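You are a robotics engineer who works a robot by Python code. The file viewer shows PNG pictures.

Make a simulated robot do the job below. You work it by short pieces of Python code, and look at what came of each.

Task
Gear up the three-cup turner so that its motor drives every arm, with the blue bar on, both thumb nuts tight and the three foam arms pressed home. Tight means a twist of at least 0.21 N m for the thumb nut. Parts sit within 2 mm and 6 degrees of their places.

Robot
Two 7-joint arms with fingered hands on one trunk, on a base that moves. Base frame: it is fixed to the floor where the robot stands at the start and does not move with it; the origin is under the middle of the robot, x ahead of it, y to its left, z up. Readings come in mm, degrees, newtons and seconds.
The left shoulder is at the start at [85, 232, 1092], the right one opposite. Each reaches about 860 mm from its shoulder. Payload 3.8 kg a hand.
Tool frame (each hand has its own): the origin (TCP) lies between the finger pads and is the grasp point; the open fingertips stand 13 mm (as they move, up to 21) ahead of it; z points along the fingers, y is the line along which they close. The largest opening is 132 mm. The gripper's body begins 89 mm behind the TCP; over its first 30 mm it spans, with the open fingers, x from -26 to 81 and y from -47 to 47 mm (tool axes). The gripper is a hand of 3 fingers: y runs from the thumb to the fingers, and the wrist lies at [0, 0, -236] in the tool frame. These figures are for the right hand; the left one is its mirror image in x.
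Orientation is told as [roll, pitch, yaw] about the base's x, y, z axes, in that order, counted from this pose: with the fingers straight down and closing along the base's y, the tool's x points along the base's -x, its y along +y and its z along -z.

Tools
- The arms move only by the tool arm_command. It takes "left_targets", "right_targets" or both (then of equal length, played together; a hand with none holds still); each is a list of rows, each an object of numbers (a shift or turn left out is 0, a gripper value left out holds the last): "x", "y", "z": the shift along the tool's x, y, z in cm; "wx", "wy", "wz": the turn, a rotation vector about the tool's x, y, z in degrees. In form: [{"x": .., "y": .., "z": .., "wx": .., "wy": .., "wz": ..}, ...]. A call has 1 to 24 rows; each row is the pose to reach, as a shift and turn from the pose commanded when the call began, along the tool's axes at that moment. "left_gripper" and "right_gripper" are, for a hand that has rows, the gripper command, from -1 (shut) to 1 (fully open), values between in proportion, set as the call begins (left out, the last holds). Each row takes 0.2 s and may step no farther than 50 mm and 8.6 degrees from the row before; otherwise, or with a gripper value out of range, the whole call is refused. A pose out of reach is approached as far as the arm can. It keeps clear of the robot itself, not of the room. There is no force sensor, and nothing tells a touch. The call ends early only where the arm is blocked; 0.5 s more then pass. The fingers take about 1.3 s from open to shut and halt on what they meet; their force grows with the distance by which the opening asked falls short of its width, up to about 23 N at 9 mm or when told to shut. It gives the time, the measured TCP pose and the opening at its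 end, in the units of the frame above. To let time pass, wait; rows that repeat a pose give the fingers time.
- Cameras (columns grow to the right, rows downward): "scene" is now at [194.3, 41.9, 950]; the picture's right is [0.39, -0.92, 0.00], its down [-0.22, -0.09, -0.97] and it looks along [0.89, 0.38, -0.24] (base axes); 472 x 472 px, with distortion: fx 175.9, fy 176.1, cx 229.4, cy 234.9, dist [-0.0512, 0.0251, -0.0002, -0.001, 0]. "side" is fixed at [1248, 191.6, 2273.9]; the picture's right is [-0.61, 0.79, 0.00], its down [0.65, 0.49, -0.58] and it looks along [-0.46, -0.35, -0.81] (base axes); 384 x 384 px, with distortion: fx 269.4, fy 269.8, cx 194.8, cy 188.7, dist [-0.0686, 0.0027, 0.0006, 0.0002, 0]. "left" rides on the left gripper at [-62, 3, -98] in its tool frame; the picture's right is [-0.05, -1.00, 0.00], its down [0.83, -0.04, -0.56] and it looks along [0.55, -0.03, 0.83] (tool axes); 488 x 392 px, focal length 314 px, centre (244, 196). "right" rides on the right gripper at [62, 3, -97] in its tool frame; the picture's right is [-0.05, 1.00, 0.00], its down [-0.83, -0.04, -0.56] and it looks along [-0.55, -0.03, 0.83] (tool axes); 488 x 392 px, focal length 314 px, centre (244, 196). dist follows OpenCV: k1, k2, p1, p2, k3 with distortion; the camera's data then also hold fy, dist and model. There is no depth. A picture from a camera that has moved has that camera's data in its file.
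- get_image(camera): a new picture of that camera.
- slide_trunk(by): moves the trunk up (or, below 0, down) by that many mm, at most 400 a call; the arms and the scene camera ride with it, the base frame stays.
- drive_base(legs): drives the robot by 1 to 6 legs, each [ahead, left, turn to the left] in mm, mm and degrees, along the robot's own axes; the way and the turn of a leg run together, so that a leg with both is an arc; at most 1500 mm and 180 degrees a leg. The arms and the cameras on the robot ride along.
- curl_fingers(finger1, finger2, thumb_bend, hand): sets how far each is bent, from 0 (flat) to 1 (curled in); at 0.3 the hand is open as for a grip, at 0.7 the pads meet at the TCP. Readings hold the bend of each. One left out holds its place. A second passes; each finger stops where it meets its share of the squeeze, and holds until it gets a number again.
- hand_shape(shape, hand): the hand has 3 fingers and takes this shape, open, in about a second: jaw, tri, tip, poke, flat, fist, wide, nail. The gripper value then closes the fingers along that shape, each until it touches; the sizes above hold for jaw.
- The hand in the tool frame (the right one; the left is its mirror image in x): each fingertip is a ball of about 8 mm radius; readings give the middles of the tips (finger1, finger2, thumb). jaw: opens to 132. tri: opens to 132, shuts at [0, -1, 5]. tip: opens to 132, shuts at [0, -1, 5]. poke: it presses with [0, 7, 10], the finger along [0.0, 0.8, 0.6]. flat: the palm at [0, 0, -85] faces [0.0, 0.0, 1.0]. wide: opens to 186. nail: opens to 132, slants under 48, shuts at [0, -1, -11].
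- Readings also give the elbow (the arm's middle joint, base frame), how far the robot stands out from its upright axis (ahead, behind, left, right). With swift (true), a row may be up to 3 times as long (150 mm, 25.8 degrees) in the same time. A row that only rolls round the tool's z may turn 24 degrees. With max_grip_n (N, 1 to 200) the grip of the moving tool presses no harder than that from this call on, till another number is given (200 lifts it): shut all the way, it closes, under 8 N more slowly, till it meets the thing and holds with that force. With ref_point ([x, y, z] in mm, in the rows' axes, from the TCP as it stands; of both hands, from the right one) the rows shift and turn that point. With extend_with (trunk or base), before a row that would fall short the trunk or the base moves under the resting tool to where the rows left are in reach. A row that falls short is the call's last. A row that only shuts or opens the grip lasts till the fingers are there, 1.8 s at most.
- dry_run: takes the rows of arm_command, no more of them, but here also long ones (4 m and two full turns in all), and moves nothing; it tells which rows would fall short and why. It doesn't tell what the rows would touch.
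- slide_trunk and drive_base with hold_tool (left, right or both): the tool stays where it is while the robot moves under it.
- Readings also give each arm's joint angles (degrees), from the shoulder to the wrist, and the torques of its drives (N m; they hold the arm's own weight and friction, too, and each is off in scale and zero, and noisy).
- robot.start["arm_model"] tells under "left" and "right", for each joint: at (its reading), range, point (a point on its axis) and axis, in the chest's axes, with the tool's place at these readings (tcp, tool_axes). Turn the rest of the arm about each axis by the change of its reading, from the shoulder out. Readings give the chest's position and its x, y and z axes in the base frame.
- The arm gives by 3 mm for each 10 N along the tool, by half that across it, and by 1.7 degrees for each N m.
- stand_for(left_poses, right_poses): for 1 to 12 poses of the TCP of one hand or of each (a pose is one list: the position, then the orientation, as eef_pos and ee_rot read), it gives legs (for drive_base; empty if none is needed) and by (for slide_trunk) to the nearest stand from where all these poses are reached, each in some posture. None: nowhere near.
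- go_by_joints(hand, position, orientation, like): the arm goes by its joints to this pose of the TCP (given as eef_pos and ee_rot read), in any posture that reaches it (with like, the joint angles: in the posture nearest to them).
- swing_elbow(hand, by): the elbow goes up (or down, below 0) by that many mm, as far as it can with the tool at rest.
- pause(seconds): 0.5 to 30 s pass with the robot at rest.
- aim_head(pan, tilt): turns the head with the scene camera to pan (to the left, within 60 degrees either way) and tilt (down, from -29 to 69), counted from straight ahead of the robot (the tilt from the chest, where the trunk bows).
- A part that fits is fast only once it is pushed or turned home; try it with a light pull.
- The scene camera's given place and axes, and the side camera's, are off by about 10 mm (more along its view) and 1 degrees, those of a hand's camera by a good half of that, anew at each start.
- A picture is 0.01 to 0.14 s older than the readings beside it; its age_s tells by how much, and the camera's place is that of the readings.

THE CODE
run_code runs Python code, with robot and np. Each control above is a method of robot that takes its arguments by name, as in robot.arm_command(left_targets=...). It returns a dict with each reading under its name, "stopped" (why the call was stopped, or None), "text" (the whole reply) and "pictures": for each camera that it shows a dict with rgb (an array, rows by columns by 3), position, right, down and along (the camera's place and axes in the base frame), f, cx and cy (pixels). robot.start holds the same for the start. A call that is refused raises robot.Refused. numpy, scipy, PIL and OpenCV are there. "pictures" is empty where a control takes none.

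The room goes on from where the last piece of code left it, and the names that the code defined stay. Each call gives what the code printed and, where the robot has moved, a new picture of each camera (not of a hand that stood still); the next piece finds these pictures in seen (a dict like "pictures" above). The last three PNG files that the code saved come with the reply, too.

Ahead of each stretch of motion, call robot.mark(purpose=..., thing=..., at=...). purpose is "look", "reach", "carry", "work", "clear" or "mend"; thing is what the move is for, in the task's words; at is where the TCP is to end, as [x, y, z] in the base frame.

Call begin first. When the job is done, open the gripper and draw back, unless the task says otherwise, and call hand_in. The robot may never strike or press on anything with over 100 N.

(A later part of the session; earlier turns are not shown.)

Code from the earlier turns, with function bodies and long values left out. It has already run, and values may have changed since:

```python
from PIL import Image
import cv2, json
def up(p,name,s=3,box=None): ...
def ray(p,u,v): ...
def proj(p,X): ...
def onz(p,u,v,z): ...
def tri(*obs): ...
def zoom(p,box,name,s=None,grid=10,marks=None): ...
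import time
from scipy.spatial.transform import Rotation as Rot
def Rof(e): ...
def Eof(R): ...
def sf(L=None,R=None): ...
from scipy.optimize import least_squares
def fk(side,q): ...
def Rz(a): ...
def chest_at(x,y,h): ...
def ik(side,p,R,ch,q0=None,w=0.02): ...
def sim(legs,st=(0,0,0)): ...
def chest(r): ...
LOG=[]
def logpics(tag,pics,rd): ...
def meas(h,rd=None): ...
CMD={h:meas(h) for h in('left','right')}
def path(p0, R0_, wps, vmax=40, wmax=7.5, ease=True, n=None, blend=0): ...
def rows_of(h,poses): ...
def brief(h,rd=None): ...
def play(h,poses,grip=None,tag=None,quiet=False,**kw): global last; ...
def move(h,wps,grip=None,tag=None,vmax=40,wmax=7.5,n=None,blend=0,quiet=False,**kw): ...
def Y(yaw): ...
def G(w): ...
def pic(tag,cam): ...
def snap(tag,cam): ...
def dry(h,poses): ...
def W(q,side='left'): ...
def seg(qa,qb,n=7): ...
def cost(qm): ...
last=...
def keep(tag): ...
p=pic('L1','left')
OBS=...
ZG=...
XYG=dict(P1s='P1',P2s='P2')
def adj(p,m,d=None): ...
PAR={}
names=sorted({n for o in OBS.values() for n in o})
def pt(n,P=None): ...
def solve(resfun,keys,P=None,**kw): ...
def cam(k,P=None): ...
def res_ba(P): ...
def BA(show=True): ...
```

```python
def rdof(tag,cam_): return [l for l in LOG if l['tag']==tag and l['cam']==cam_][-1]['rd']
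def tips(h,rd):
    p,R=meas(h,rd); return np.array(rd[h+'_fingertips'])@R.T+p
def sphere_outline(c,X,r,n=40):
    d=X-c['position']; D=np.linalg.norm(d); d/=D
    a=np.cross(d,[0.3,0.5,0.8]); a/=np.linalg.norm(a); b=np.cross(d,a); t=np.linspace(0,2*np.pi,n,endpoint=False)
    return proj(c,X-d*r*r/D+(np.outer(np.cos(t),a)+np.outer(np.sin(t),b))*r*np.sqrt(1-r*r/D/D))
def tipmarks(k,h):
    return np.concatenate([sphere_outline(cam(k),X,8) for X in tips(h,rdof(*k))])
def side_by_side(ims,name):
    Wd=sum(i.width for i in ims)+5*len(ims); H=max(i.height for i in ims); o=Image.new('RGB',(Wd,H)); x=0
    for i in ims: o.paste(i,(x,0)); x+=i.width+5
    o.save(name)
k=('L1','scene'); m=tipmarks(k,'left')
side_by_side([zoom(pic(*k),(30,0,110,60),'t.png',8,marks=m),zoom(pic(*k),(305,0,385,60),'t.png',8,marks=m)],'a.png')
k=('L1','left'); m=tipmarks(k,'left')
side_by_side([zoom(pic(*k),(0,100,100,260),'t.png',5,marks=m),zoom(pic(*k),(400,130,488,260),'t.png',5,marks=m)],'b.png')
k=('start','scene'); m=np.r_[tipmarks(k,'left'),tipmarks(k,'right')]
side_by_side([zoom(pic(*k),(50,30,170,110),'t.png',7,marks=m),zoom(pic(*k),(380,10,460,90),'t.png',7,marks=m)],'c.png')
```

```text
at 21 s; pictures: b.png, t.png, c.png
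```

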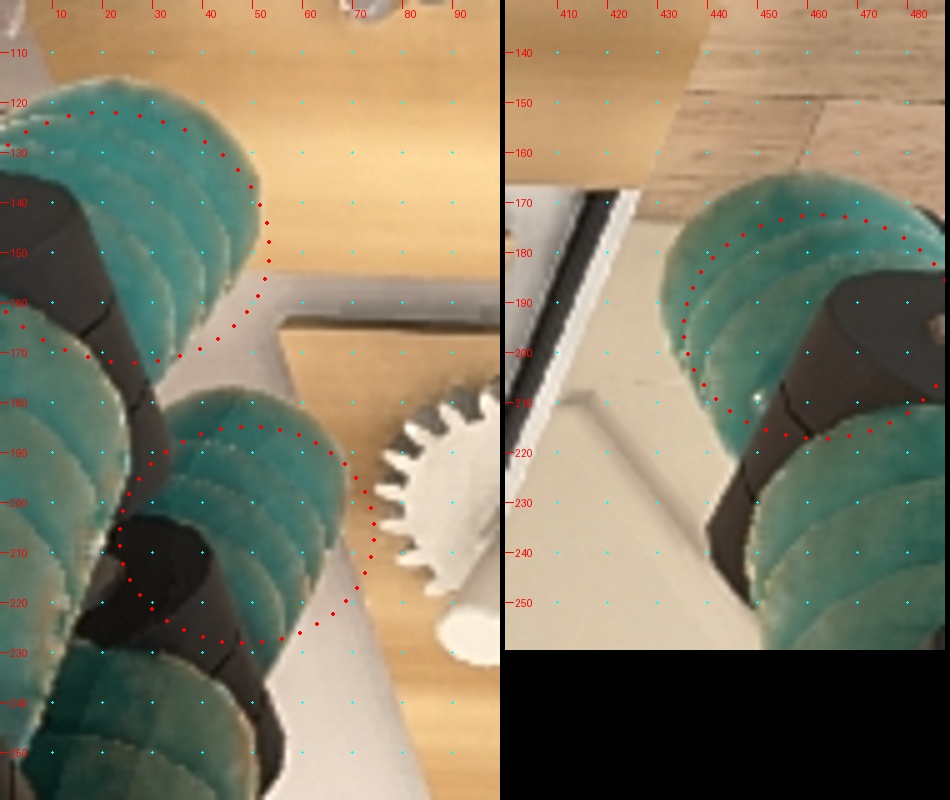

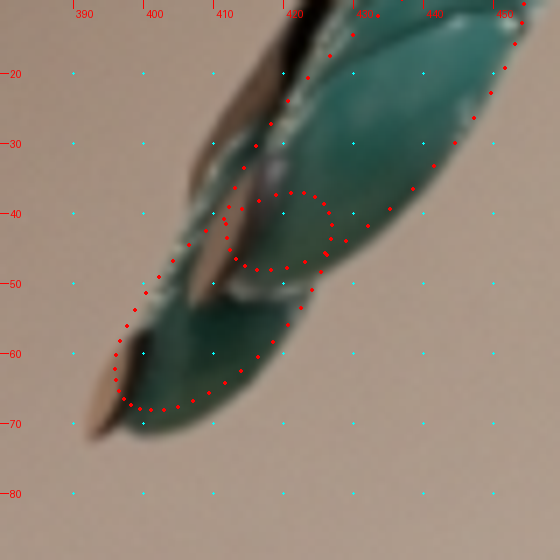

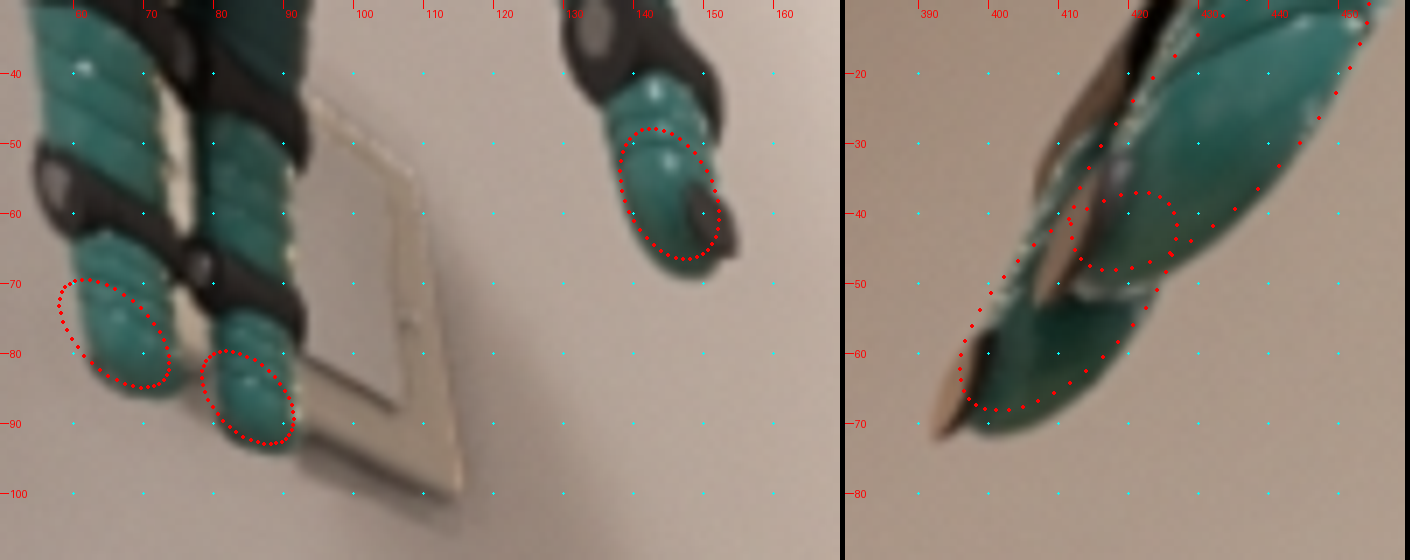

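```python
from scipy.ndimage import map_coordinates, gaussian_filter
_res_ba0=res_ba
ZPRI=[901.2,1.0]
def res_ba(P): return np.r_[_res_ba0(P),(P['z_pin']-ZPRI[0])/ZPRI[1]]
BA(False); print(PAR['m_left'].round(2),PAR['m_right'].round(2),PAR['m_scene'].round(2),{k:PAR[k].round(1) for k in PAR if k[:2]=='z_'})
MOD=3.0
def tooth_prof(N,bl=0.0,da=0.0):
    rp=MOD*N/2; rb=rp*np.cos(np.radians(20)); rf=rp-1.25*MOD; ra=rp+MOD+da
    rr=np.linspace(rf,ra,8); inv=lambda a:np.tan(a)-a
    al=np.arccos(np.clip(rb/np.maximum(rr,rb),0,1))
    return rr,(np.pi*MOD/2-bl)/2/rp+inv(np.radians(20))-inv(al)
def gear_edges(N,z,ph,bl=0.5,da=0):
    rr,ha=tooth_prof(N,bl,da); P=[];T=[]
    for k in range(N):
        a=np.radians(ph)+2*np.pi*k/N
        for sg in(1,-1):
            xy=np.stack([rr*np.cos(a+sg*ha),rr*np.sin(a+sg*ha)],1)
            P.append(((xy[1:]+xy[:-1])/2)[2:6]); T.append((xy[1:]-xy[:-1])[2:6])
        for r_,b in((rr[0],a+np.pi/N),(rr[-1],a)):
            P.append([[r_*np.cos(b),r_*np.sin(b)]]); T.append([[-np.sin(b),np.cos(b)]])
    P=np.concatenate(P);T=np.concatenate(T); T/=np.linalg.norm(T,axis=1)[:,None]
    return np.c_[P,np.full(len(P),z)],np.c_[T,np.zeros(len(T))]
def circ(r,z,n=36,c=(0,0)):
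    t=np.linspace(0,2*np.pi,n,endpoint=False)
    return np.c_[c[0]+r*np.cos(t),c[1]+r*np.sin(t),np.full(n,z)],np.c_[-np.sin(t),np.cos(t),np.zeros(n)]
def sil(r,z0,z1,cl,n=6,c=(0,0)):
    d=cl[:2]-np.array(c); D=np.hypot(*d); a=np.arctan2(d[1],d[0]); b=np.arccos(min(r/D,.999)); zz=np.linspace(z0,z1,n+2)[1:-1]
    P=np.concatenate([np.c_[np.full(n,c[0]+r*np.cos(a+s*b)),np.full(n,c[1]+r*np.sin(a+s*b)),zz] for s in(1,-1)])
    return P,np.tile([0,0,1.],(2*n,1))
def inside(X,solids):
    r=np.hypot(X[...,0],X[...,1]); th=np.arctan2(X[...,1],X[...,0]); z=X[...,2]; out=np.zeros(r.shape,bool)
    for s in solids:
        zz=(z>s[2]+.05)&(z<s[3]-.05)
        if s[0]=='c': out|=zz&(r<s[1]-.1)
        else:
            N,ph=s[1]; rr,ha=tooth_prof(N,.5); a=np.abs((th-np.radians(ph)+np.pi/N)%(2*np.pi/N)-np.pi/N)
            out|=zz&((r<rr[0]-.1)|((r<rr[-1])&(a<np.interp(r,rr,ha)-.005)))
    return out
def visible(P,cl,solids):
    d=cl-P; d/=np.linalg.norm(d,axis=1)[:,None]; s=np.r_[np.arange(.6,10,.6),np.arange(10,70,1.5)]
    return ~inside(P[:,None]+d[:,None]*s[None,:,None],solids).any(1)
_IM={}
def smooth(p):
    k=id(p['rgb'])
    if k not in _IM: _IM[k]=(p['rgb'],np.stack([gaussian_filter(p['rgb'][...,i].astype(float),.5) for i in range(3)]))
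    return _IM[k][1]
def assoc(c,P,T,rng=2.5,thr=5,mask=None):
    uv=proj(c,P); t=proj(c,P+.1*T)-uv; t/=np.linalg.norm(t,axis=1)[:,None]+1e-12; n=np.c_[-t[:,1],t[:,0]]
    s=np.arange(-rng-.5,rng+.51,.25); Q=uv[:,None]+n[:,None]*s[None,:,None]; im=smooth(c)
    v=np.stack([map_coordinates(im[i],[Q[...,1],Q[...,0]],order=1,mode='nearest') for i in range(3)],-1)
    g=np.linalg.norm(v[:,4:]-v[:,:-4],axis=-1); ss=s[2:-2]
    i=np.argmax(g*np.exp(-.5*(ss/rng)**2*1.5),1); ar=np.arange(len(i))
    for _ in range(3):
        i=np.where(g[ar,np.minimum(i+1,len(ss)-1)]>g[ar,i],np.minimum(i+1,len(ss)-1),np.where(g[ar,np.maximum(i-1,0)]>g[ar,i],np.maximum(i-1,0),i))
    ok=(i>0)&(i<len(ss)-1)&(g[ar,i]>thr); i=np.clip(i,1,len(ss)-2)
    a,b,cc=g[ar,i-1],g[ar,i],g[ar,i+1]; off=ss[i]+.25*np.clip(.5*(a-cc)/(a-2*b+cc-1e-9),-1,1)
    H,Wd=im.shape[1:]; ok&=(uv[:,0]>2)&(uv[:,0]<Wd-3)&(uv[:,1]>2)&(uv[:,1]<H-3)
    if mask is not None: ok&=~mask[np.clip(uv[:,1].round().astype(int),0,H-1),np.clip(uv[:,0].round().astype(int),0,Wd-1)]
    return uv+n*off[:,None],n,ok,b
# local frame: z=0 at the gear's underside
NT=dict(W1=22,W2=22,W3=22,Y=14,G=18,O=20,M=10)
PAR.update(g_t=np.array([8.]),g_bl=np.array([.5,0.]),s_W=np.array([10.,20.,7.8,45.]),s_I=np.array([9.5,22.,4.3]),s_O=np.array([9.,17.,9.5,31.,4.3]))
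def part_model(n,P,ph,cl):
    t=P['g_t'][0]; bl,da=P['g_bl']; E=[gear_edges(NT[n],t,ph[0],bl,da)]; So=[('g',(NT[n],ph[0]),0,t)]
    if n[0]=='W':
        r1,z1,r2,z2=P['s_W']; E+=[circ(r1,t),sil(r1,t,z1-1,cl,3),sil(r2,z1+1,z2-1,cl),circ(r2,z2)]; So+=[('c',r1,t-1,z1),('c',r2,z1-1,z2)]
    elif n in'YG':
        r1,z1,rb=P['s_I']; E+=[circ(r1,t),sil(r1,t,z1,cl,4),circ(r1,z1),circ(rb,z1,20)]; So+=[('c',r1,t-1,z1)]
    elif n=='O':
        _,z0,r1,z1,rb=P['s_O']; E+=[gear_edges(10,z0,ph[1],bl,da),circ(r1,z0),sil(r1,z0,z1,cl,4),circ(r1,z1),circ(rb,z1,20)]; So+=[('g',(10,ph[1]),t-1,z0),('c',r1,z0-1,z1)]
    return np.concatenate([e[0] for e in E]),np.concatenate([e[1] for e in E]),So
def fingermask(p,grow=3):
    hsv=cv2.cvtColor(p['rgb'],cv2.COLOR_RGB2HSV); m=(hsv[...,0]>72)&(hsv[...,0]<100)&(hsv[...,1]>50)
    m=cv2.morphologyEx(m.astype(np.uint8),cv2.MORPH_OPEN,np.ones((5,5),np.uint8))
    return cv2.dilate(m,np.ones((2*grow+1,2*grow+1),np.uint8))>0
def phase_scan(c,N,X):
    sc_=[]; phs=np.arange(0,360/N,.5)
    for ph in phs:
        Pp,T=gear_edges(N,0,ph); sc_.append(assoc(c,Pp+X,T,.5,0)[3].mean())
    return phs[int(np.argmax(sc_))],round(max(sc_)/np.median(sc_),2)
for n in ['W1','W2','W3','Y','G','O']:
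    c=cam(('L1','left')); best=max(((phase_scan(c,NT[n],np.r_[pt(n)[:2],z]),z) for z in np.arange(828,838,1.)),key=lambda a:a[0][1]); print(n,best)
    PAR['ph_'+n]=np.array([best[0][0],0.])
print(max(((phase_scan(c,10,np.r_[pt('O')[:2],z]),z) for z in np.arange(838,848,1.)),key=lambda a:a[0][1]))
print(max(((phase_scan(c,10,np.r_[pt('M')[:2],z]),z) for z in np.arange(876,882,1.)),key=lambda a:a[0][1]))
```

```text
cost 40.19114522625024 283
('start', 'right') rms 0.31 {'P2': [0.1, 1.1]}
('start', 'scene') rms 0.23 {}
('start', 'left') rms 0.09 {}
('drv', 'right') rms 0.09 {}
('drv', 'scene') rms 0.28 {}
('drv', 'left') rms 0.22 {}
('L1', 'left') rms 0.18 {}
('L1', 'scene') rms 0.22 {}
[-2.7  -0.14  6.5  -0.19 -0.02  0.5 ] [ 1.31 -0.88 -9.66 -0.06 -0.73 -0.04] [ 0.09 -8.42  8.78 -0.91 -0.18 -1.34] {'z_pin': array([901.]), 'z_C': array([890.9]), 'z_idl': array([848.]), 'z_M': array([879.9]), 'z_N': array([841.2]), 'z_O': array([857.3]), 'z_stud': array([922.]), 'z_post': array([904.4]), 'z_W': array([871.5]), 'z_bar': array([846.3])}
W1 ((np.float64(3.0), np.float64(1.71)), np.float64(835.0))
W2 ((np.float64(3.5), np.float64(1.9)), np.float64(835.0))
W3 ((np.float64(3.0), np.float64(2.02)), np.float64(835.0))
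Y ((np.float64(3.0), np.float64(1.78)), np.float64(835.0))
G ((np.float64(3.5), np.float64(1.58)), np.float64(835.0))
O ((np.float64(3.5), np.float64(1.71)), np.float64(835.0))
((np.float64(3.5), np.float64(1.78)), np.float64(845.0))
((np.float64(3.5), np.float64(1.89)), np.float64(878.0))
at 21 s; pictures: none, as the robot has not moved
```

```python
PAR['ph_O']=np.array([3.5,3.5]); PAR['ph_M']=np.array([3.5,0]); PAR['z_tray']=np.array([827.]); PAR['z_Mb']=np.array([870.])
PAR['s_W']=np.array([10.,20.,8,44.5]);PAR['s_I']=np.array([9.5,21.,4.3]);PAR['s_O']=np.array([9.,18.,9.5,30.5,4.3])
def org(n,P): return np.r_[P['xy_'+n],P['z_Mb' if n=='M' else 'z_tray']]
EV={('L1','left'):['W1','W2','W3','Y','G','O','M'],('start','left'):['W1','W2','Y','G'],('start','right'):['W2','O','M'],('drv','right'):['W3','O','G','W2'],('start','scene'):['W1','W2','Y','G'],('L1','scene'):['M']}
EA=[]
def edge_assoc(rng=2):
    EA.clear()
    for k,ns in EV.items():
        c=cam(k); m=fingermask(c) if k[1]!='scene' else None
        for n in ns:
            o=org(n,PAR); cl=c['position']-o; Pp,T,So=part_model(n,PAR,PAR['ph_'+n],cl)
            q,nn,ok,g=assoc(c,Pp+o,T,rng,5,m); ok&=visible(Pp,cl,So); EA.append((k,n,cl,q[ok],nn[ok],ok))
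def res_edge(P):
    R=[]; cs={}
    for k,n,cl,q,nn,ok in EA:
        if k not in cs: cs[k]=cam(k,P)
        Pp=part_model(n,P,P['ph_'+n],cl)[0][ok]+org(n,P)
        R.append(((proj(cs[k],Pp)-q)*nn).sum(1)/(.9 if k[1]=='scene' else .6))
    return np.concatenate(R)
def res_all(P):
    tie=[P['z_tray']+P['s_W'][3]-P['z_W'],P['z_tray']+P['s_I'][1]-P['z_idl'],P['z_tray']+P['s_O'][3]-P['z_O']]
    return np.r_[res_ba(P),res_edge(P),np.concatenate(tie)/.3,(P['g_t']-8)/.05,(P['s_O'][0]-9)/1,[P['ph_'+n][1]/10 for n in NT if n!='O']]
from functools import lru_cache
_ge=gear_edges
@lru_cache(2000)
def _ge0(N,ph,bl,da): return _ge(N,0,ph,bl,da)
def gear_edges(N,z,ph,bl=.5,da=0):
    a,b=_ge0(N,float(ph),float(bl),float(da)); return a+np.array([0,0,z]),b
t0=time.time()
for it in range(2):
    edge_assoc(2 if it==0 else 1.3); o,sd_=solve(res_all,list(PAR.keys()),loss='soft_l1',max_nfev=6)
    print(time.time()-t0,o.cost,len(o.fun))
for k in PAR:
    if k[0]!='d': print(k,PAR[k].round(2),sd_[k].round(2))
def overlay(k,ns,box,name,s=None):
    c=cam(k); M=[]
    for n in ns:
        o=org(n,PAR); cl=c['position']-o; Pp,T,So=part_model(n,PAR,PAR['ph_'+n],cl); M.append(proj(c,Pp[visible(Pp,cl,So)]+o))
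    return zoom(c,box,name,s,grid=0,marks=np.concatenate(M))
overlay(('L1','left'),['O','W2','G'],(160,175,315,290),'a.png',9)
overlay(('start','scene'),['W1','W2','Y','G'],(135,235,295,345),'b.png',8)
```

```text
13.32612133026123 1094.236638764451 5637
31.26442241668701 558.3854320619804 5595
m_left [-0.25  0.08  9.08  0.   -0.12  0.56] [0.8  0.92 1.11 0.08 0.14 0.19]
m_right [ 2.16 -2.   -6.77  0.06 -0.67  0.14] [0.72 1.   1.12 0.08 0.15 0.2 ]
m_scene [-0.17 -9.47 10.89 -1.09 -0.16 -1.29] [1.25 1.02 0.8  0.08 0.22 0.09]
xy_A1 [392.07 -47.17] [0.67 0.45]
z_pin [901.27] [0.98]
xy_A2 [495.53 -41.13] [0.66 0.56]
xy_A3 [609.03 -35.13] [0.73 0.91]
xy_C [498.49 -89.22] [0.79 0.56]
z_C [891.58] [1.04]
xy_G [452.53 185.88] [0.61 0.45]
z_idl [848.09] [1.04]
xy_I1 [442.88 -29.68] [0.63 0.44]
xy_I2 [551.27 -19.45] [0.64 0.69]
xy_M [543.66 -86.28] [0.78 0.66]
z_M [880.28] [1.05]
xy_N1 [514.24 166.94] [0.63 0.71]
z_N [841.26] [1.13]
xy_N2 [589.07 170.42] [0.69 0.94]
xy_O [532.33 100.52] [0.46 0.59]
z_O [857.06] [1.05]
xy_P1 [340.04 -50.39] [0.7  0.53]
z_stud [922.24] [1.02]
z_post [904.79] [1.03]
xy_P2 [660.06 -32.72] [0.85 1.09]
xy_W1 [352.96 180.15] [0.6  0.52]
z_W [871.27] [1.02]
xy_W2 [437.78  95.11] [0.44 0.4 ]
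xy_W3 [626.89 105.93] [0.52 0.9 ]
xy_Y [348.18  89.92] [0.47 0.49]
xy_h1 [372.5  259.27] [0.87 0.64]
z_bar [845.85] [1.06]
xy_h2 [475.96 265.09] [0.95 0.78]
xy_h3 [589.64 271.69] [0.99 1.02]
xy_s1 [320.76 256.41] [0.91 0.76]
xy_s2 [641.43 274.67] [1.02 1.17]
g_t [8.] [0.05]
g_bl [ 0.74 -0.49] [0.04 0.06]
s_W [10.34 25.26  7.75 45.13] [ 0.06 28.64  0.04  0.12]
s_I [ 8.78 21.93  3.98] [0.05 0.1  0.07]
s_O [ 9.   17.97  8.87 30.67  4.05] [1.   0.15 0.07 0.19 0.12]
ph_W1 [ 3.32 -0.  ] [ 0.24 10.  ]
ph_W2 [3.27 0.  ] [ 0.23 10.  ]
ph_W3 [ 3.26 -0.  ] [ 0.24 10.  ]
ph_Y [ 3.25 -0.  ] [ 0.27 10.  ]
ph_G [3.31 0.  ] [ 0.25 10.  ]
ph_O [3.27 3.36] [0.24 0.35]
ph_M [ 3.26 -0.  ] [ 0.3 10. ]
z_tray [826.33] [1.02]
z_Mb [869.31] [1.02]
at 21 s; pictures: a.png, b.png
```

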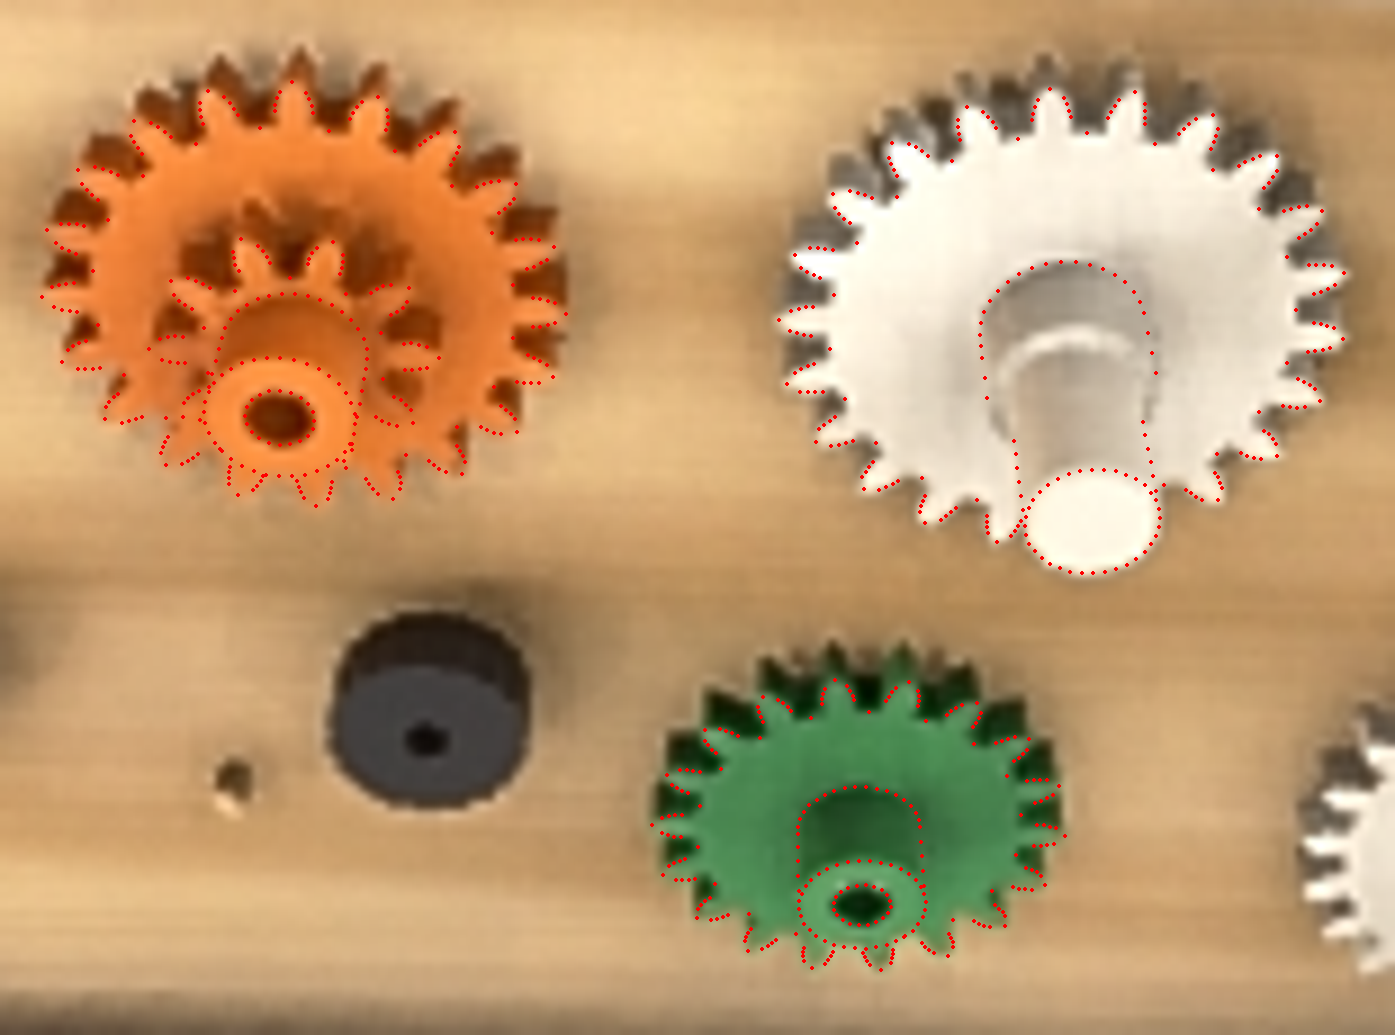

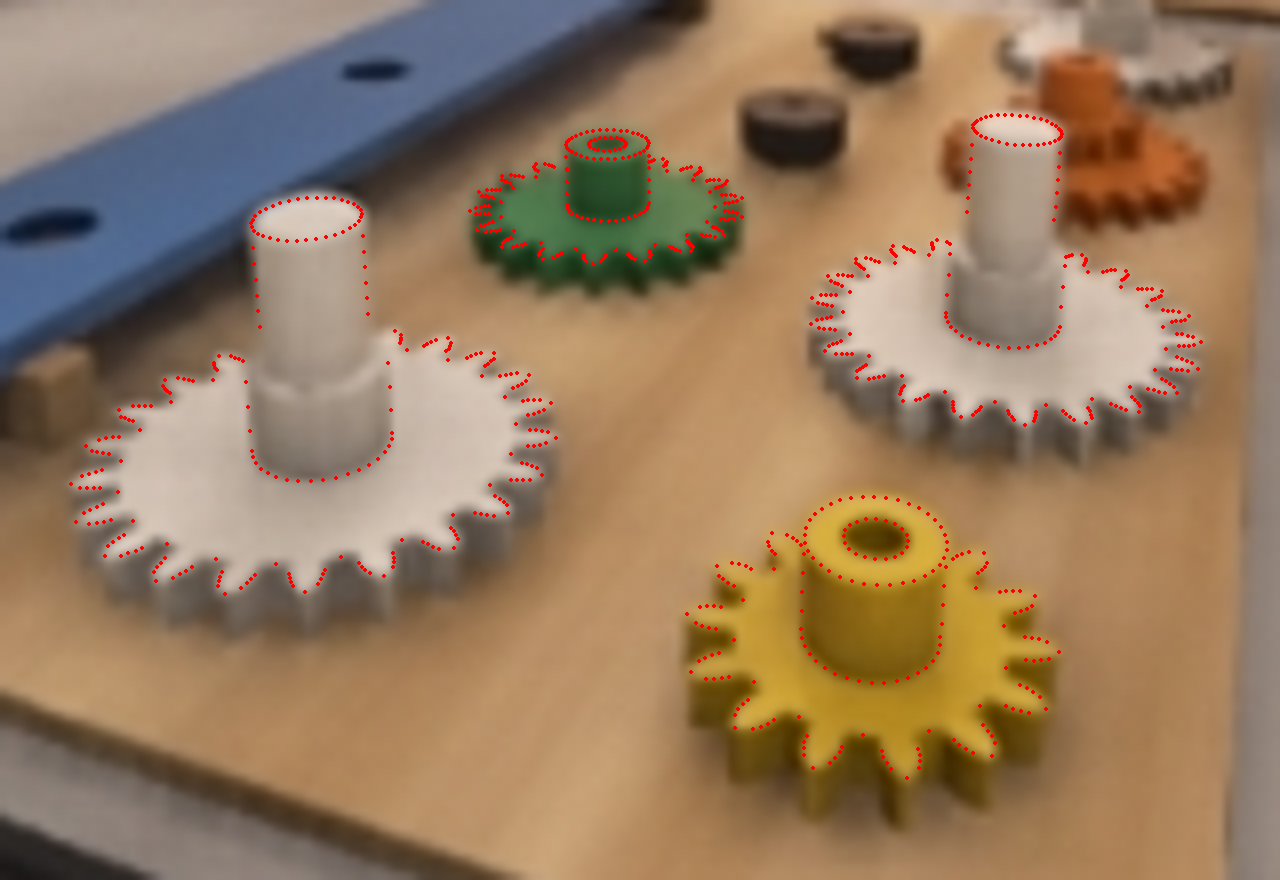

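```python
PAR['g_dr']=np.array([0.,0.]); PAR['g_c']=np.array([.3])
_pm0=part_model
def gedge(N,z,ph,P):
    bl,da=P['g_bl']; a,b=gear_edges(N,z,ph,bl,da); r=np.hypot(a[:,0],a[:,1]); root=r<MOD*N/2-3.7
    f=(r+P['g_dr'][0]+root*P['g_dr'][1])/r
    return a*np.c_[f,f,np.ones(len(f))],b
def part_model(n,P,ph,cl):
    t=P['g_t'][0]; E=[gedge(NT[n],t,ph[0],P)]; So=[('g',(NT[n],ph[0]),0,t)]
    if n[0]=='W':
        r1,z1,r2,z2=P['s_W']; z1=22; E+=[circ(r1,t),sil(r1,t,z1-1,cl,3),sil(r2+.2,z1+1,z2-1,cl),circ(r2,z2)]; So+=[('c',r1,t-1,z1),('c',r2,z1-1,z2)]
    elif n in'YG':
        r1,z1,rb=P['s_I']; E+=[circ(r1,t),sil(r1,t,z1,cl,4),circ(r1,z1),circ(rb,z1,20)]; So+=[('c',r1,t-1,z1)]
    elif n=='O':
        _,z0,r1,z1,rb=P['s_O']; E+=[gedge(10,z0,ph[1],P),circ(r1,z0),sil(r1,z0,z1,cl,4),circ(r1,z1),circ(rb,z1,20)]; So+=[('g',(10,ph[1]),t-1,z0),('c',r1,z0-1,z1)]
    return np.concatenate([e[0] for e in E]),np.concatenate([e[1] for e in E]),So
MESH=[('A1','I1',54),('I1','A2',54),('A2','I2',60),('I2','A3',60),('A2','C',48),('C','M',45)]
def dist(a,b,P=None):
    P=P or PAR; return np.linalg.norm(P['xy_'+a]-P['xy_'+b])
def res_all(P):
    tie=[P['z_tray']+P['s_W'][3]-P['z_W'],P['z_tray']+P['s_I'][1]-P['z_idl'],P['z_tray']+P['s_O'][3]-P['z_O']]
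    ms=[(dist(a,b,P)-d-P['g_c'][0])/.05 for a,b,d in MESH]
    bar=[(dist(a,b,P)-dist(c,d,P))/.05 for a,b,c,d in[('P1','A1','s1','h1'),('A1','A2','h1','h2'),('A2','A3','h2','h3'),('A3','P2','h3','s2')]]
    u=P['xy_P2']-P['xy_P1'];u=u/np.linalg.norm(u); line=[(u[0]*(P['xy_'+a]-P['xy_P1'])[1]-u[1]*(P['xy_'+a]-P['xy_P1'])[0])/.05 for a in('A1','A2','A3')]
    return np.r_[res_ba(P),res_edge(P),np.concatenate(tie)/.3,(P['g_t']-8)/.05,(P['s_O'][0]-9)/1,(P['s_W'][1]-22)/1,[P['ph_'+n][1]/10 for n in NT if n!='O'],ms,bar,line,(P['g_c']-.3)/.3]
def full(show=True,its=1):
    for k in list(OBS)+list(EV): PAR.setdefault('d_%s_%s'%k,np.zeros(6)); OBS.setdefault(k,{})
    for it in range(its):
        edge_assoc(1.5); o,sd_=solve(res_all,list(PAR.keys()),loss='soft_l1',max_nfev=6)
    print(o.cost,len(o.fun))
    if show: print('; '.join(f"{k} {PAR[k].round(2)}" for k in PAR if k[0]!='d'))
    print({k:sd_[k].round(2) for k in('m_left','g_c')})
full(its=2)
print([(a,b,round(dist(a,b),2)) for a,b in[('P1','A1'),('A1','A2'),('A2','A3'),('A3','P2')]])
u=PAR['xy_P2']-PAR['xy_P1']; print(np.degrees(np.arctan2(u[1],u[0])))
print({k:PAR[k].round(2) for k in PAR if k[0]=='d'})
```

```text
644.4699030269115 5632
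m_left [-0.23  0.08  9.09  0.01 -0.13  0.56]; m_right [ 2.15 -2.01 -6.79  0.07 -0.67  0.15]; m_scene [-0.17 -9.45 10.89 -1.1  -0.15 -1.31]; xy_A1 [391.94 -47.31]; z_pin [901.27]; xy_A2 [495.46 -41.31]; xy_A3 [609.07 -35.3 ]; xy_C [498.65 -89.25]; z_C [891.59]; xy_G [452.53 185.89]; z_idl [848.09]; xy_I1 [442.85 -29.61]; xy_I2 [551.27 -19.39]; xy_M [543.56 -86.29]; z_M [880.28]; xy_N1 [514.24 166.94]; z_N [841.25]; xy_N2 [589.07 170.42]; xy_O [532.32 100.52]; z_O [857.05]; xy_P1 [340.09 -50.2 ]; z_stud [922.24]; z_post [904.79]; xy_P2 [660.22 -32.49]; xy_W1 [352.97 180.16]; z_W [871.26]; xy_W2 [437.76  95.11]; xy_W3 [626.88 105.92]; xy_Y [348.18  89.93]; xy_h1 [372.57 259.27]; z_bar [845.85]; xy_h2 [476.1 265.1]; xy_h3 [589.7  271.69]; xy_s1 [320.65 256.41]; xy_s2 [641.27 274.66]; g_t [8.]; g_bl [ 0.74 -0.5 ]; s_W [10.35 25.26  7.68 45.13]; s_I [ 8.76 21.95  3.98]; s_O [ 9.   17.97  8.88 30.68  4.05]; ph_W1 [ 3.32 -0.  ]; ph_W2 [3.26 0.  ]; ph_W3 [ 3.25 -0.  ]; ph_Y [ 3.25 -0.  ]; ph_G [ 3.3 -0. ]; ph_O [3.27 3.36]; ph_M [ 3.26 -0.  ]; z_tray [826.32]; z_Mb [869.34]; g_dr [0.01 0.07]; g_c [-0.05]
{'m_left': array([0.99, 0.92, 1.3 , 0.08, 0.14, 0.2 ]), 'g_c': array([0.17])}
[('P1', 'A1', np.float64(51.94)), ('A1', 'A2', np.float64(103.69)), ('A2', 'A3', np.float64(113.77)), ('A3', 'P2', np.float64(51.22))]
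3.165274722032274
{'d_start_right': array([ 0.09, -0.14, -0.16,  0.01, -0.01, -0.07]), 'd_start_scene': array([-1.6 , -0.63, -0.08, -0.04, -0.05, -0.02]), 'd_start_left': array([ 0.25, -0.29,  0.1 , -0.03, -0.04, -0.01]), 'd_drv_right': array([-0.16, -0.16,  0.2 , -0.02, -0.01,  0.06]), 'd_drv_scene': array([-0.18,  0.96, -0.23, -0.01,  0.01, -0.02]), 'd_drv_left': array([ 0.28,  0.04,  0.12,  0.01, -0.02,  0.04]), 'd_L1_left': array([ 1.57,  0.41, -0.33,  0.04, -0.05, -0.03]), 'd_L1_scene': array([-0.28,  0.15,  0.35, -0.04,  0.  ,  0.05])}
at 21 s; pictures: none, as the robot has not moved
```

```python
def solve(resfun,keys,P=None,its=6,fs=1.5,**kw):
    P=PAR if P is None else P
    sz=[len(P[k]) for k in keys]; ix=np.r_[0,np.cumsum(sz)]
    def un(x):
        Q=dict(P)
        for i,k in enumerate(keys): Q[k]=x[ix[i]:ix[i+1]]
        return Q
    x=np.concatenate([P[k] for k in keys]).astype(float); f=lambda x:resfun(un(x))
    for it in range(its):
        r0=f(x)
        if it%3==0: J=np.stack([(f(x+1e-4*e)-r0)/1e-4 for e in np.eye(len(x))],1)
        w=1/np.sqrt(1+(r0/fs)**2); H=J.T@(J*w[:,None])+1e-6*np.eye(len(x)); x=x-np.linalg.solve(H,J.T@(w*r0))
    r0=f(x); Q=un(x); s=np.sqrt(np.diag(np.linalg.inv(H)))
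    for k in keys: P[k]=Q[k].copy()
    class O: cost=float((fs*fs*(np.sqrt(1+(r0/fs)**2)-1)).sum()); fun=r0
    return O,{k:s[ix[i]:ix[i+1]] for i,k in enumerate(keys)}
def rep():
    print([(a,b,round(float(dist(a,b)),2)) for a,b in[('P1','A1'),('A1','A2'),('A2','A3'),('A3','P2')]])
    u=PAR['xy_P2']-PAR['xy_P1']; print(np.degrees(np.arctan2(u[1],u[0])))
    print('; '.join(f"{k} {PAR[k].round(2)}" for k in PAR if k[0]=='d'))
full(its=2); rep()
for k,ob in OBS.items():
    e=proj(cam(k),[pt(n) for n in ob])-np.array(list(ob.values())); print(k,'rms',np.sqrt((e**2).mean()).round(2),{n:e[i].round(1).tolist() for i,n in enumerate(ob) if abs(e[i]).max()>.8})
```

```text
691.9191158260465 5646
m_left [-1.59  0.13  6.93 -0.   -0.2   0.67]; m_right [ 1.24 -1.56 -8.93  0.07 -0.77  0.22]; m_scene [-0.59 -9.17  9.18 -1.09 -0.04 -1.29]; xy_A1 [391.61 -47.91]; z_pin [901.14]; xy_A2 [495.91 -42.29]; xy_A3 [610.21 -36.17]; xy_C [498.96 -90.49]; z_C [891.42]; xy_G [453.1  186.58]; z_idl [847.65]; xy_I1 [442.96 -30.3 ]; xy_I2 [552.05 -20.28]; xy_M [544.18 -87.62]; z_M [880.09]; xy_N1 [515.17 167.43]; z_N [840.73]; xy_N2 [590.52 170.83]; xy_O [533.24 100.51]; z_O [856.72]; xy_P1 [339.17 -50.73]; z_stud [922.13]; z_post [904.59]; xy_P2 [662.13 -33.38]; xy_W1 [352.87 181.02]; z_W [870.97]; xy_W2 [438.02  95.24]; xy_W3 [628.47 105.77]; xy_Y [347.84  90.2 ]; xy_h1 [372.78 260.63]; z_bar [845.4]; xy_h2 [477.08 266.28]; xy_h3 [591.36 272.74]; xy_s1 [320.34 257.85]; xy_s2 [643.27 275.59]; g_t [8.]; g_bl [ 0.7  -0.42]; s_W [10.43 22.    7.7  45.38]; s_I [ 8.8  22.07  4.02]; s_O [ 9.   18.08  8.95 30.87  4.08]; ph_W1 [ 3.19 -0.  ]; ph_W2 [3.14 0.  ]; ph_W3 [ 3.15 -0.  ]; ph_Y [ 3.14 -0.  ]; ph_G [ 3.17 -0.  ]; ph_O [3.17 3.26]; ph_M [ 3.15 -0.  ]; z_tray [825.8]; z_Mb [869.28]; g_dr [0.14 0.11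]; g_c [0.3]
{'m_left': array([0.59, 0.76, 1.03, 0.07, 0.1 , 0.13]), 'g_c': array([0.12])}
[('P1', 'A1', 52.52), ('A1', 'A2', 104.45), ('A2', 'A3', 114.46), ('A3', 'P2', 51.99)]
3.075617170339926
d_start_right [ 0.2  -0.01 -0.16 -0.   -0.04 -0.07]; d_start_scene [-1.2  -0.18 -0.   -0.01 -0.05 -0.01]; d_start_left [ 0.18 -0.14  0.25 -0.02 -0.04 -0.01]; d_drv_right [-0.02 -0.27  0.21 -0.04 -0.01  0.06]; d_drv_scene [-0.42  0.89 -0.21 -0.01  0.01 -0.03]; d_drv_left [ 0.19 -0.14  0.21 -0.02 -0.03  0.01]; d_L1_left [ 0.36  0.08 -0.66  0.02 -0.05 -0.01]; d_L1_scene [ 0.16  0.05  0.23 -0.04  0.    0.04]
('start', 'right') rms 0.58 {'C': [-0.1, 1.3], 'P2': [0.5, 1.6]}
('start', 'scene') rms 0.32 {'M': [-1.0, -0.3]}
('start', 'left') rms 0.17 {}
('drv', 'right') rms 0.2 {}
('drv', 'scene') rms 0.29 {}
('drv', 'left') rms 0.16 {}
('L1', 'left') rms 0.29 {'P1s': [-0.1, 0.8]}
('L1', 'scene') rms 0.36 {'M': [-0.0, 0.9]}
at 21 s; pictures: none, as the robot has not moved
```

```python
YL=-177.
def over(xy,z,yaw,off=(0,2.0)):
    R=Y(yaw); return (np.r_[xy,z]-R@np.array([off[0],off[1],0]),R)
tg=over(PAR['xy_O'],900,YL)
robot.mark(purpose='reach',thing='orange double gear',at=[float(x) for x in np.r_[tg[0][:2],857]])
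ps=path(*CMD['left'],[(tg[0]+[0,-15,65],Y(-160)),tg],blend=1.5)
print(len(ps))
r=play('left',ps,grip=G(38))
```

```text
14
t=24.3 left pos [533.1 102.8 898.5] rot [0.2, 0.1, -176.9] meas-cmd [-0.   0.3 -1.5] w 37.9 tips [[-12.6, 26.8, 4.8], [11.9, 26.5, 4.9], [1.0, -27.4, 4.2]]
   q [116.4, 38.2, -69.5, 91.0, 94.2, -95.6, -101.6] tq [16.76, 4.27, 5.93, -0.82, -0.16, 0.17, 0.07] el [254.7, 0.1, 1104.6] stopped None {"left joints allow a turn about the tool's z of": [70.0, -270.0]}
at 24 s; pictures: scene, left, side
```

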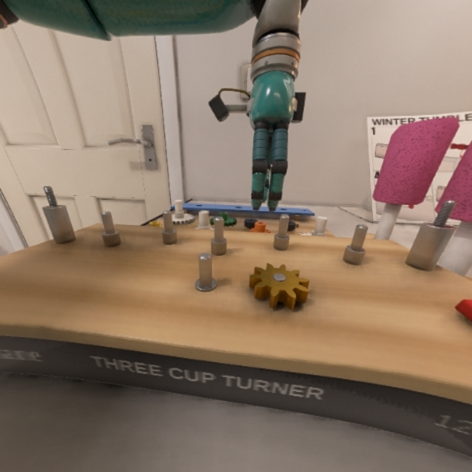

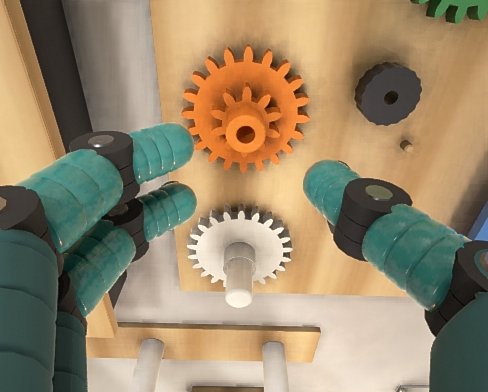

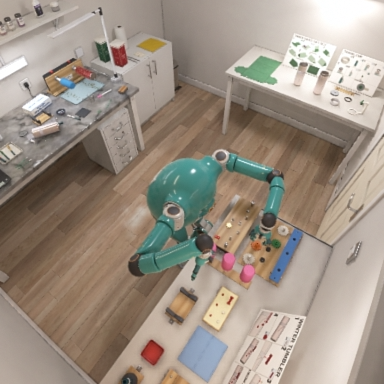

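```python
keep('O1'); k=('O1','left')
print(proj(cam(k),[pt('O'),pt('W3'),pt('N1')]))
EV[k]=['O','W3','G']
PAR['d_O1_left']=np.zeros(6); OBS[k]=dict(N1=(392,97.7),O=(246,134.5))
_rb=res_ba
full(its=2); rep()
a=overlay(k,['O','W3'],(170,35,330,320),'t1.png',4)
b=zoom(pic(*k),(345,50,430,160),'t1.png',8)
side_by_side([a,b],'a.png')
a=zoom(pic(*k),(110,100,380,260),'t1.png',4,marks=tipmarks(k,'left'))
b=zoom(pic('O1','scene'),(240,160,300,240),'t1.png',8,marks=tipmarks(('O1','scene'),'left'))
side_by_side([a,b],'b.png')
import os; os.remove('t1.png')
```

```text
[[243.12484452 141.34194675]
 [236.68796838 301.01072017]
 [384.88114054 105.46702617]]
999.9416341283896 5993
m_left [-2.15  0.03  6.7  -0.03 -0.12  0.7 ]; m_right [ 0.72 -1.5  -8.93  0.06 -0.71  0.24]; m_scene [-0.39 -9.19  9.03 -1.09 -0.08 -1.29]; xy_A1 [391.78 -47.96]; z_pin [901.13]; xy_A2 [496.15 -42.32]; xy_A3 [610.49 -36.16]; xy_C [499.2  -90.54]; z_C [891.38]; xy_G [453.2  186.73]; z_idl [847.66]; xy_I1 [443.16 -30.34]; xy_I2 [552.3  -20.28]; xy_M [544.45 -87.66]; z_M [880.05]; xy_N1 [514.03 169.26]; z_N [839.34]; xy_N2 [590.88 171.9 ]; xy_O [533.44 100.59]; z_O [856.48]; xy_P1 [339.24 -50.8 ]; z_stud [922.11]; z_post [904.56]; xy_P2 [662.42 -33.36]; xy_W1 [352.9  181.16]; z_W [870.96]; xy_W2 [438.14  95.31]; xy_W3 [628.66 105.76]; xy_Y [347.88  90.24]; xy_h1 [372.83 260.85]; z_bar [845.4]; xy_h2 [477.18 266.52]; xy_h3 [591.52 272.9 ]; xy_s1 [320.28 258.05]; xy_s2 [643.45 275.69]; g_t [8.]; g_bl [ 0.72 -0.38]; s_W [10.44 22.    7.68 45.26]; s_I [ 8.81 22.06  4.02]; s_O [ 9.   18.05  8.92 30.81  4.07]; ph_W1 [ 3.19 -0.  ]; ph_W2 [3.16 0.  ]; ph_W3 [ 3.16 -0.  ]; ph_Y [ 3.15 -0.  ]; ph_G [ 3.18 -0.  ]; ph_O [3.16 3.42]; ph_M [ 3.18 -0.  ]; z_tray [825.84]; z_Mb [869.23]; g_dr [0.14 0.14]; g_c [0.32]
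{'m_left': array([0.39, 0.65, 0.89, 0.06, 0.08, 0.1 ]), 'g_c': array([0.1])}
[('P1', 'A1', 52.62), ('A1', 'A2', 104.51), ('A2', 'A3', 114.51), ('A3', 'P2', 52.0)]
3.0894629053341482
d_start_right [ 0.31  0.05 -0.12 -0.   -0.03 -0.05]; d_start_scene [-1.13 -0.05  0.08 -0.   -0.04 -0.  ]; d_start_left [ 0.13 -0.1   0.14  0.01 -0.05 -0.01]; d_drv_right [ 0.05 -0.39  0.18 -0.03 -0.    0.04]; d_drv_scene [-0.37  0.82 -0.23 -0.    0.01 -0.03]; d_drv_left [ 0.16 -0.17  0.16 -0.02 -0.02  0.01]; d_L1_left [ 0.19  0.11 -0.71  0.02 -0.1  -0.01]; d_L1_scene [ 0.26  0.04  0.17 -0.04 -0.    0.04]; d_O1_left [-0.1  -0.09  0.16  0.11 -0.    0.01]
at 24 s; pictures: a.png, b.png
```

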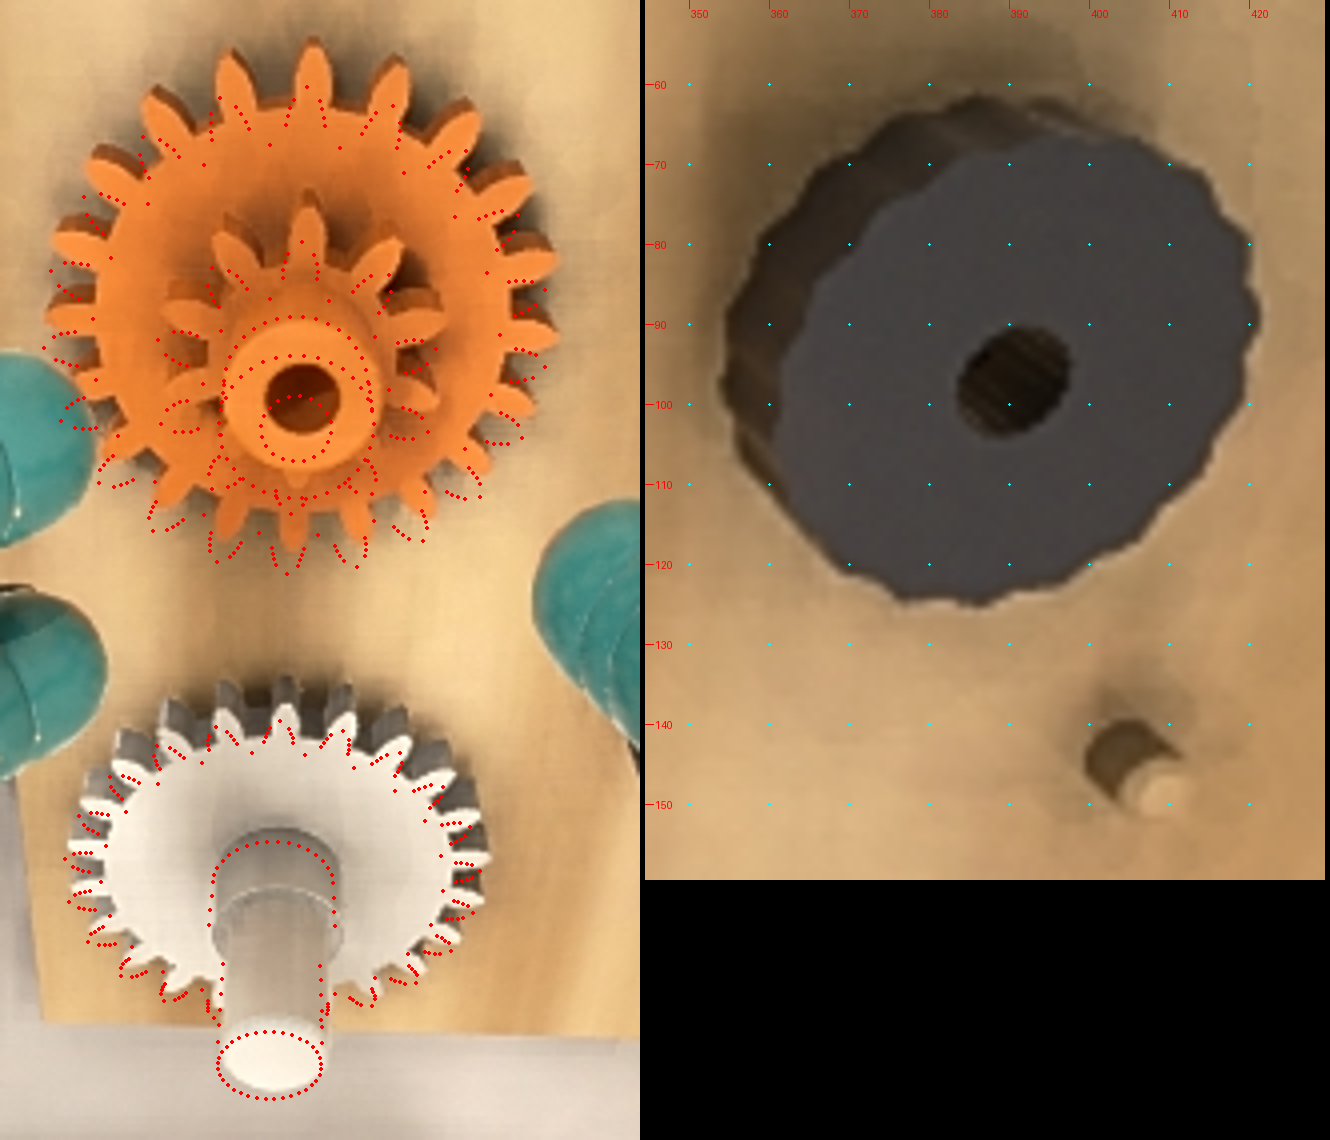

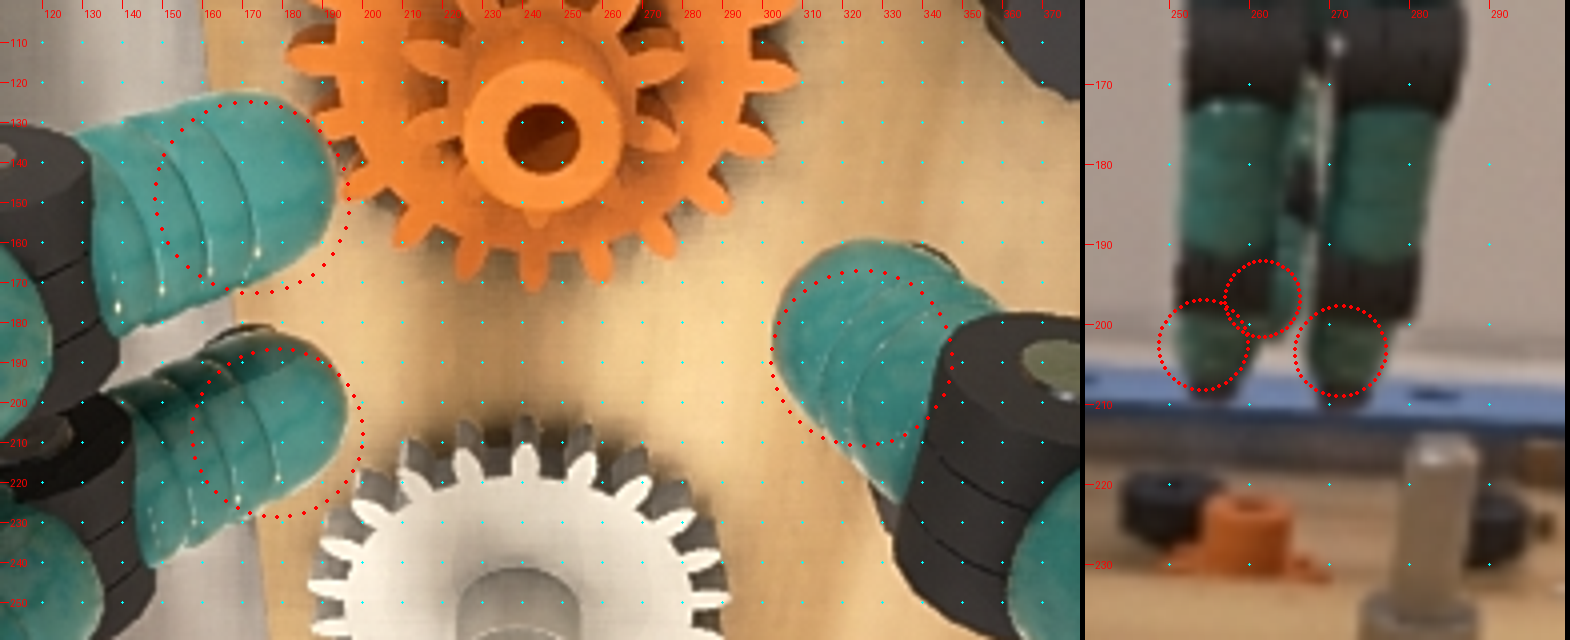

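```python
g=robot.get_image(camera='left'); print(g.keys())
pp=g['pictures']['left'] if 'pictures' in g else g
po=pic('O1','left')
print({k:v for k,v in pp.items() if k!='rgb'});print({k:v for k,v in po.items() if k!='rgb'})
f=lambda p:cv2.cvtColor(p['rgb'][30:170,170:320],cv2.COLOR_RGB2GRAY).astype(np.float32)
print(cv2.phaseCorrelate(f(po),f(pp)))
for tag in ('start','drv','L1','O1'):
    p_,R_=meas('left',rdof(tag,'left')); c=pic(tag,'left')
    print(tag,(R_.T@(c['position']-p_)).round(2),(R_.T@c['along']).round(4),(R_.T@c['right']).round(4))
print(g.get('text'))
```

```text
dict_keys(['stopped', 'text', 'taken', 'pictures'])
{'position': array([470.2,  96.3, 996.5]), 'right': array([-0.1078,  0.9942, -0.0028]), 'down': array([0.827 , 0.0912, 0.5547]), 'along': array([ 0.5517,  0.0574, -0.832 ]), 'f': 313.8, 'cx': 244.0, 'cy': 196.0, 'age_s': 0.028}
{'position': array([470.2,  96.3, 996.5]), 'right': array([-0.1078,  0.9942, -0.0028]), 'down': array([0.827 , 0.0912, 0.5547]), 'along': array([ 0.5517,  0.0574, -0.832 ]), 'f': 313.8, 'cx': 244.0, 'cy': 196.0, 'age_s': 0.028}
((-0.01849919417838919, -0.050604330837657585), 0.9986123425872238)
start [-61.43   3.6  -97.21] [ 0.5531 -0.0286  0.8327] [-0.0525 -0.9986  0.0006]
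drv [-61.85   4.86 -95.69] [ 0.5571 -0.0281  0.83  ] [-0.0506 -0.9988  0.0002]
L1 [-62.32   2.46 -97.3 ] [ 0.5544 -0.0299  0.8318] [-0.0529 -0.9986 -0.0007]
O1 [-62.99   3.43 -98.1 ] [ 0.5525 -0.0304  0.8329] [-0.0539 -0.9986 -0.0008]
taken
at 24 s; pictures: none, as the robot has not moved
```

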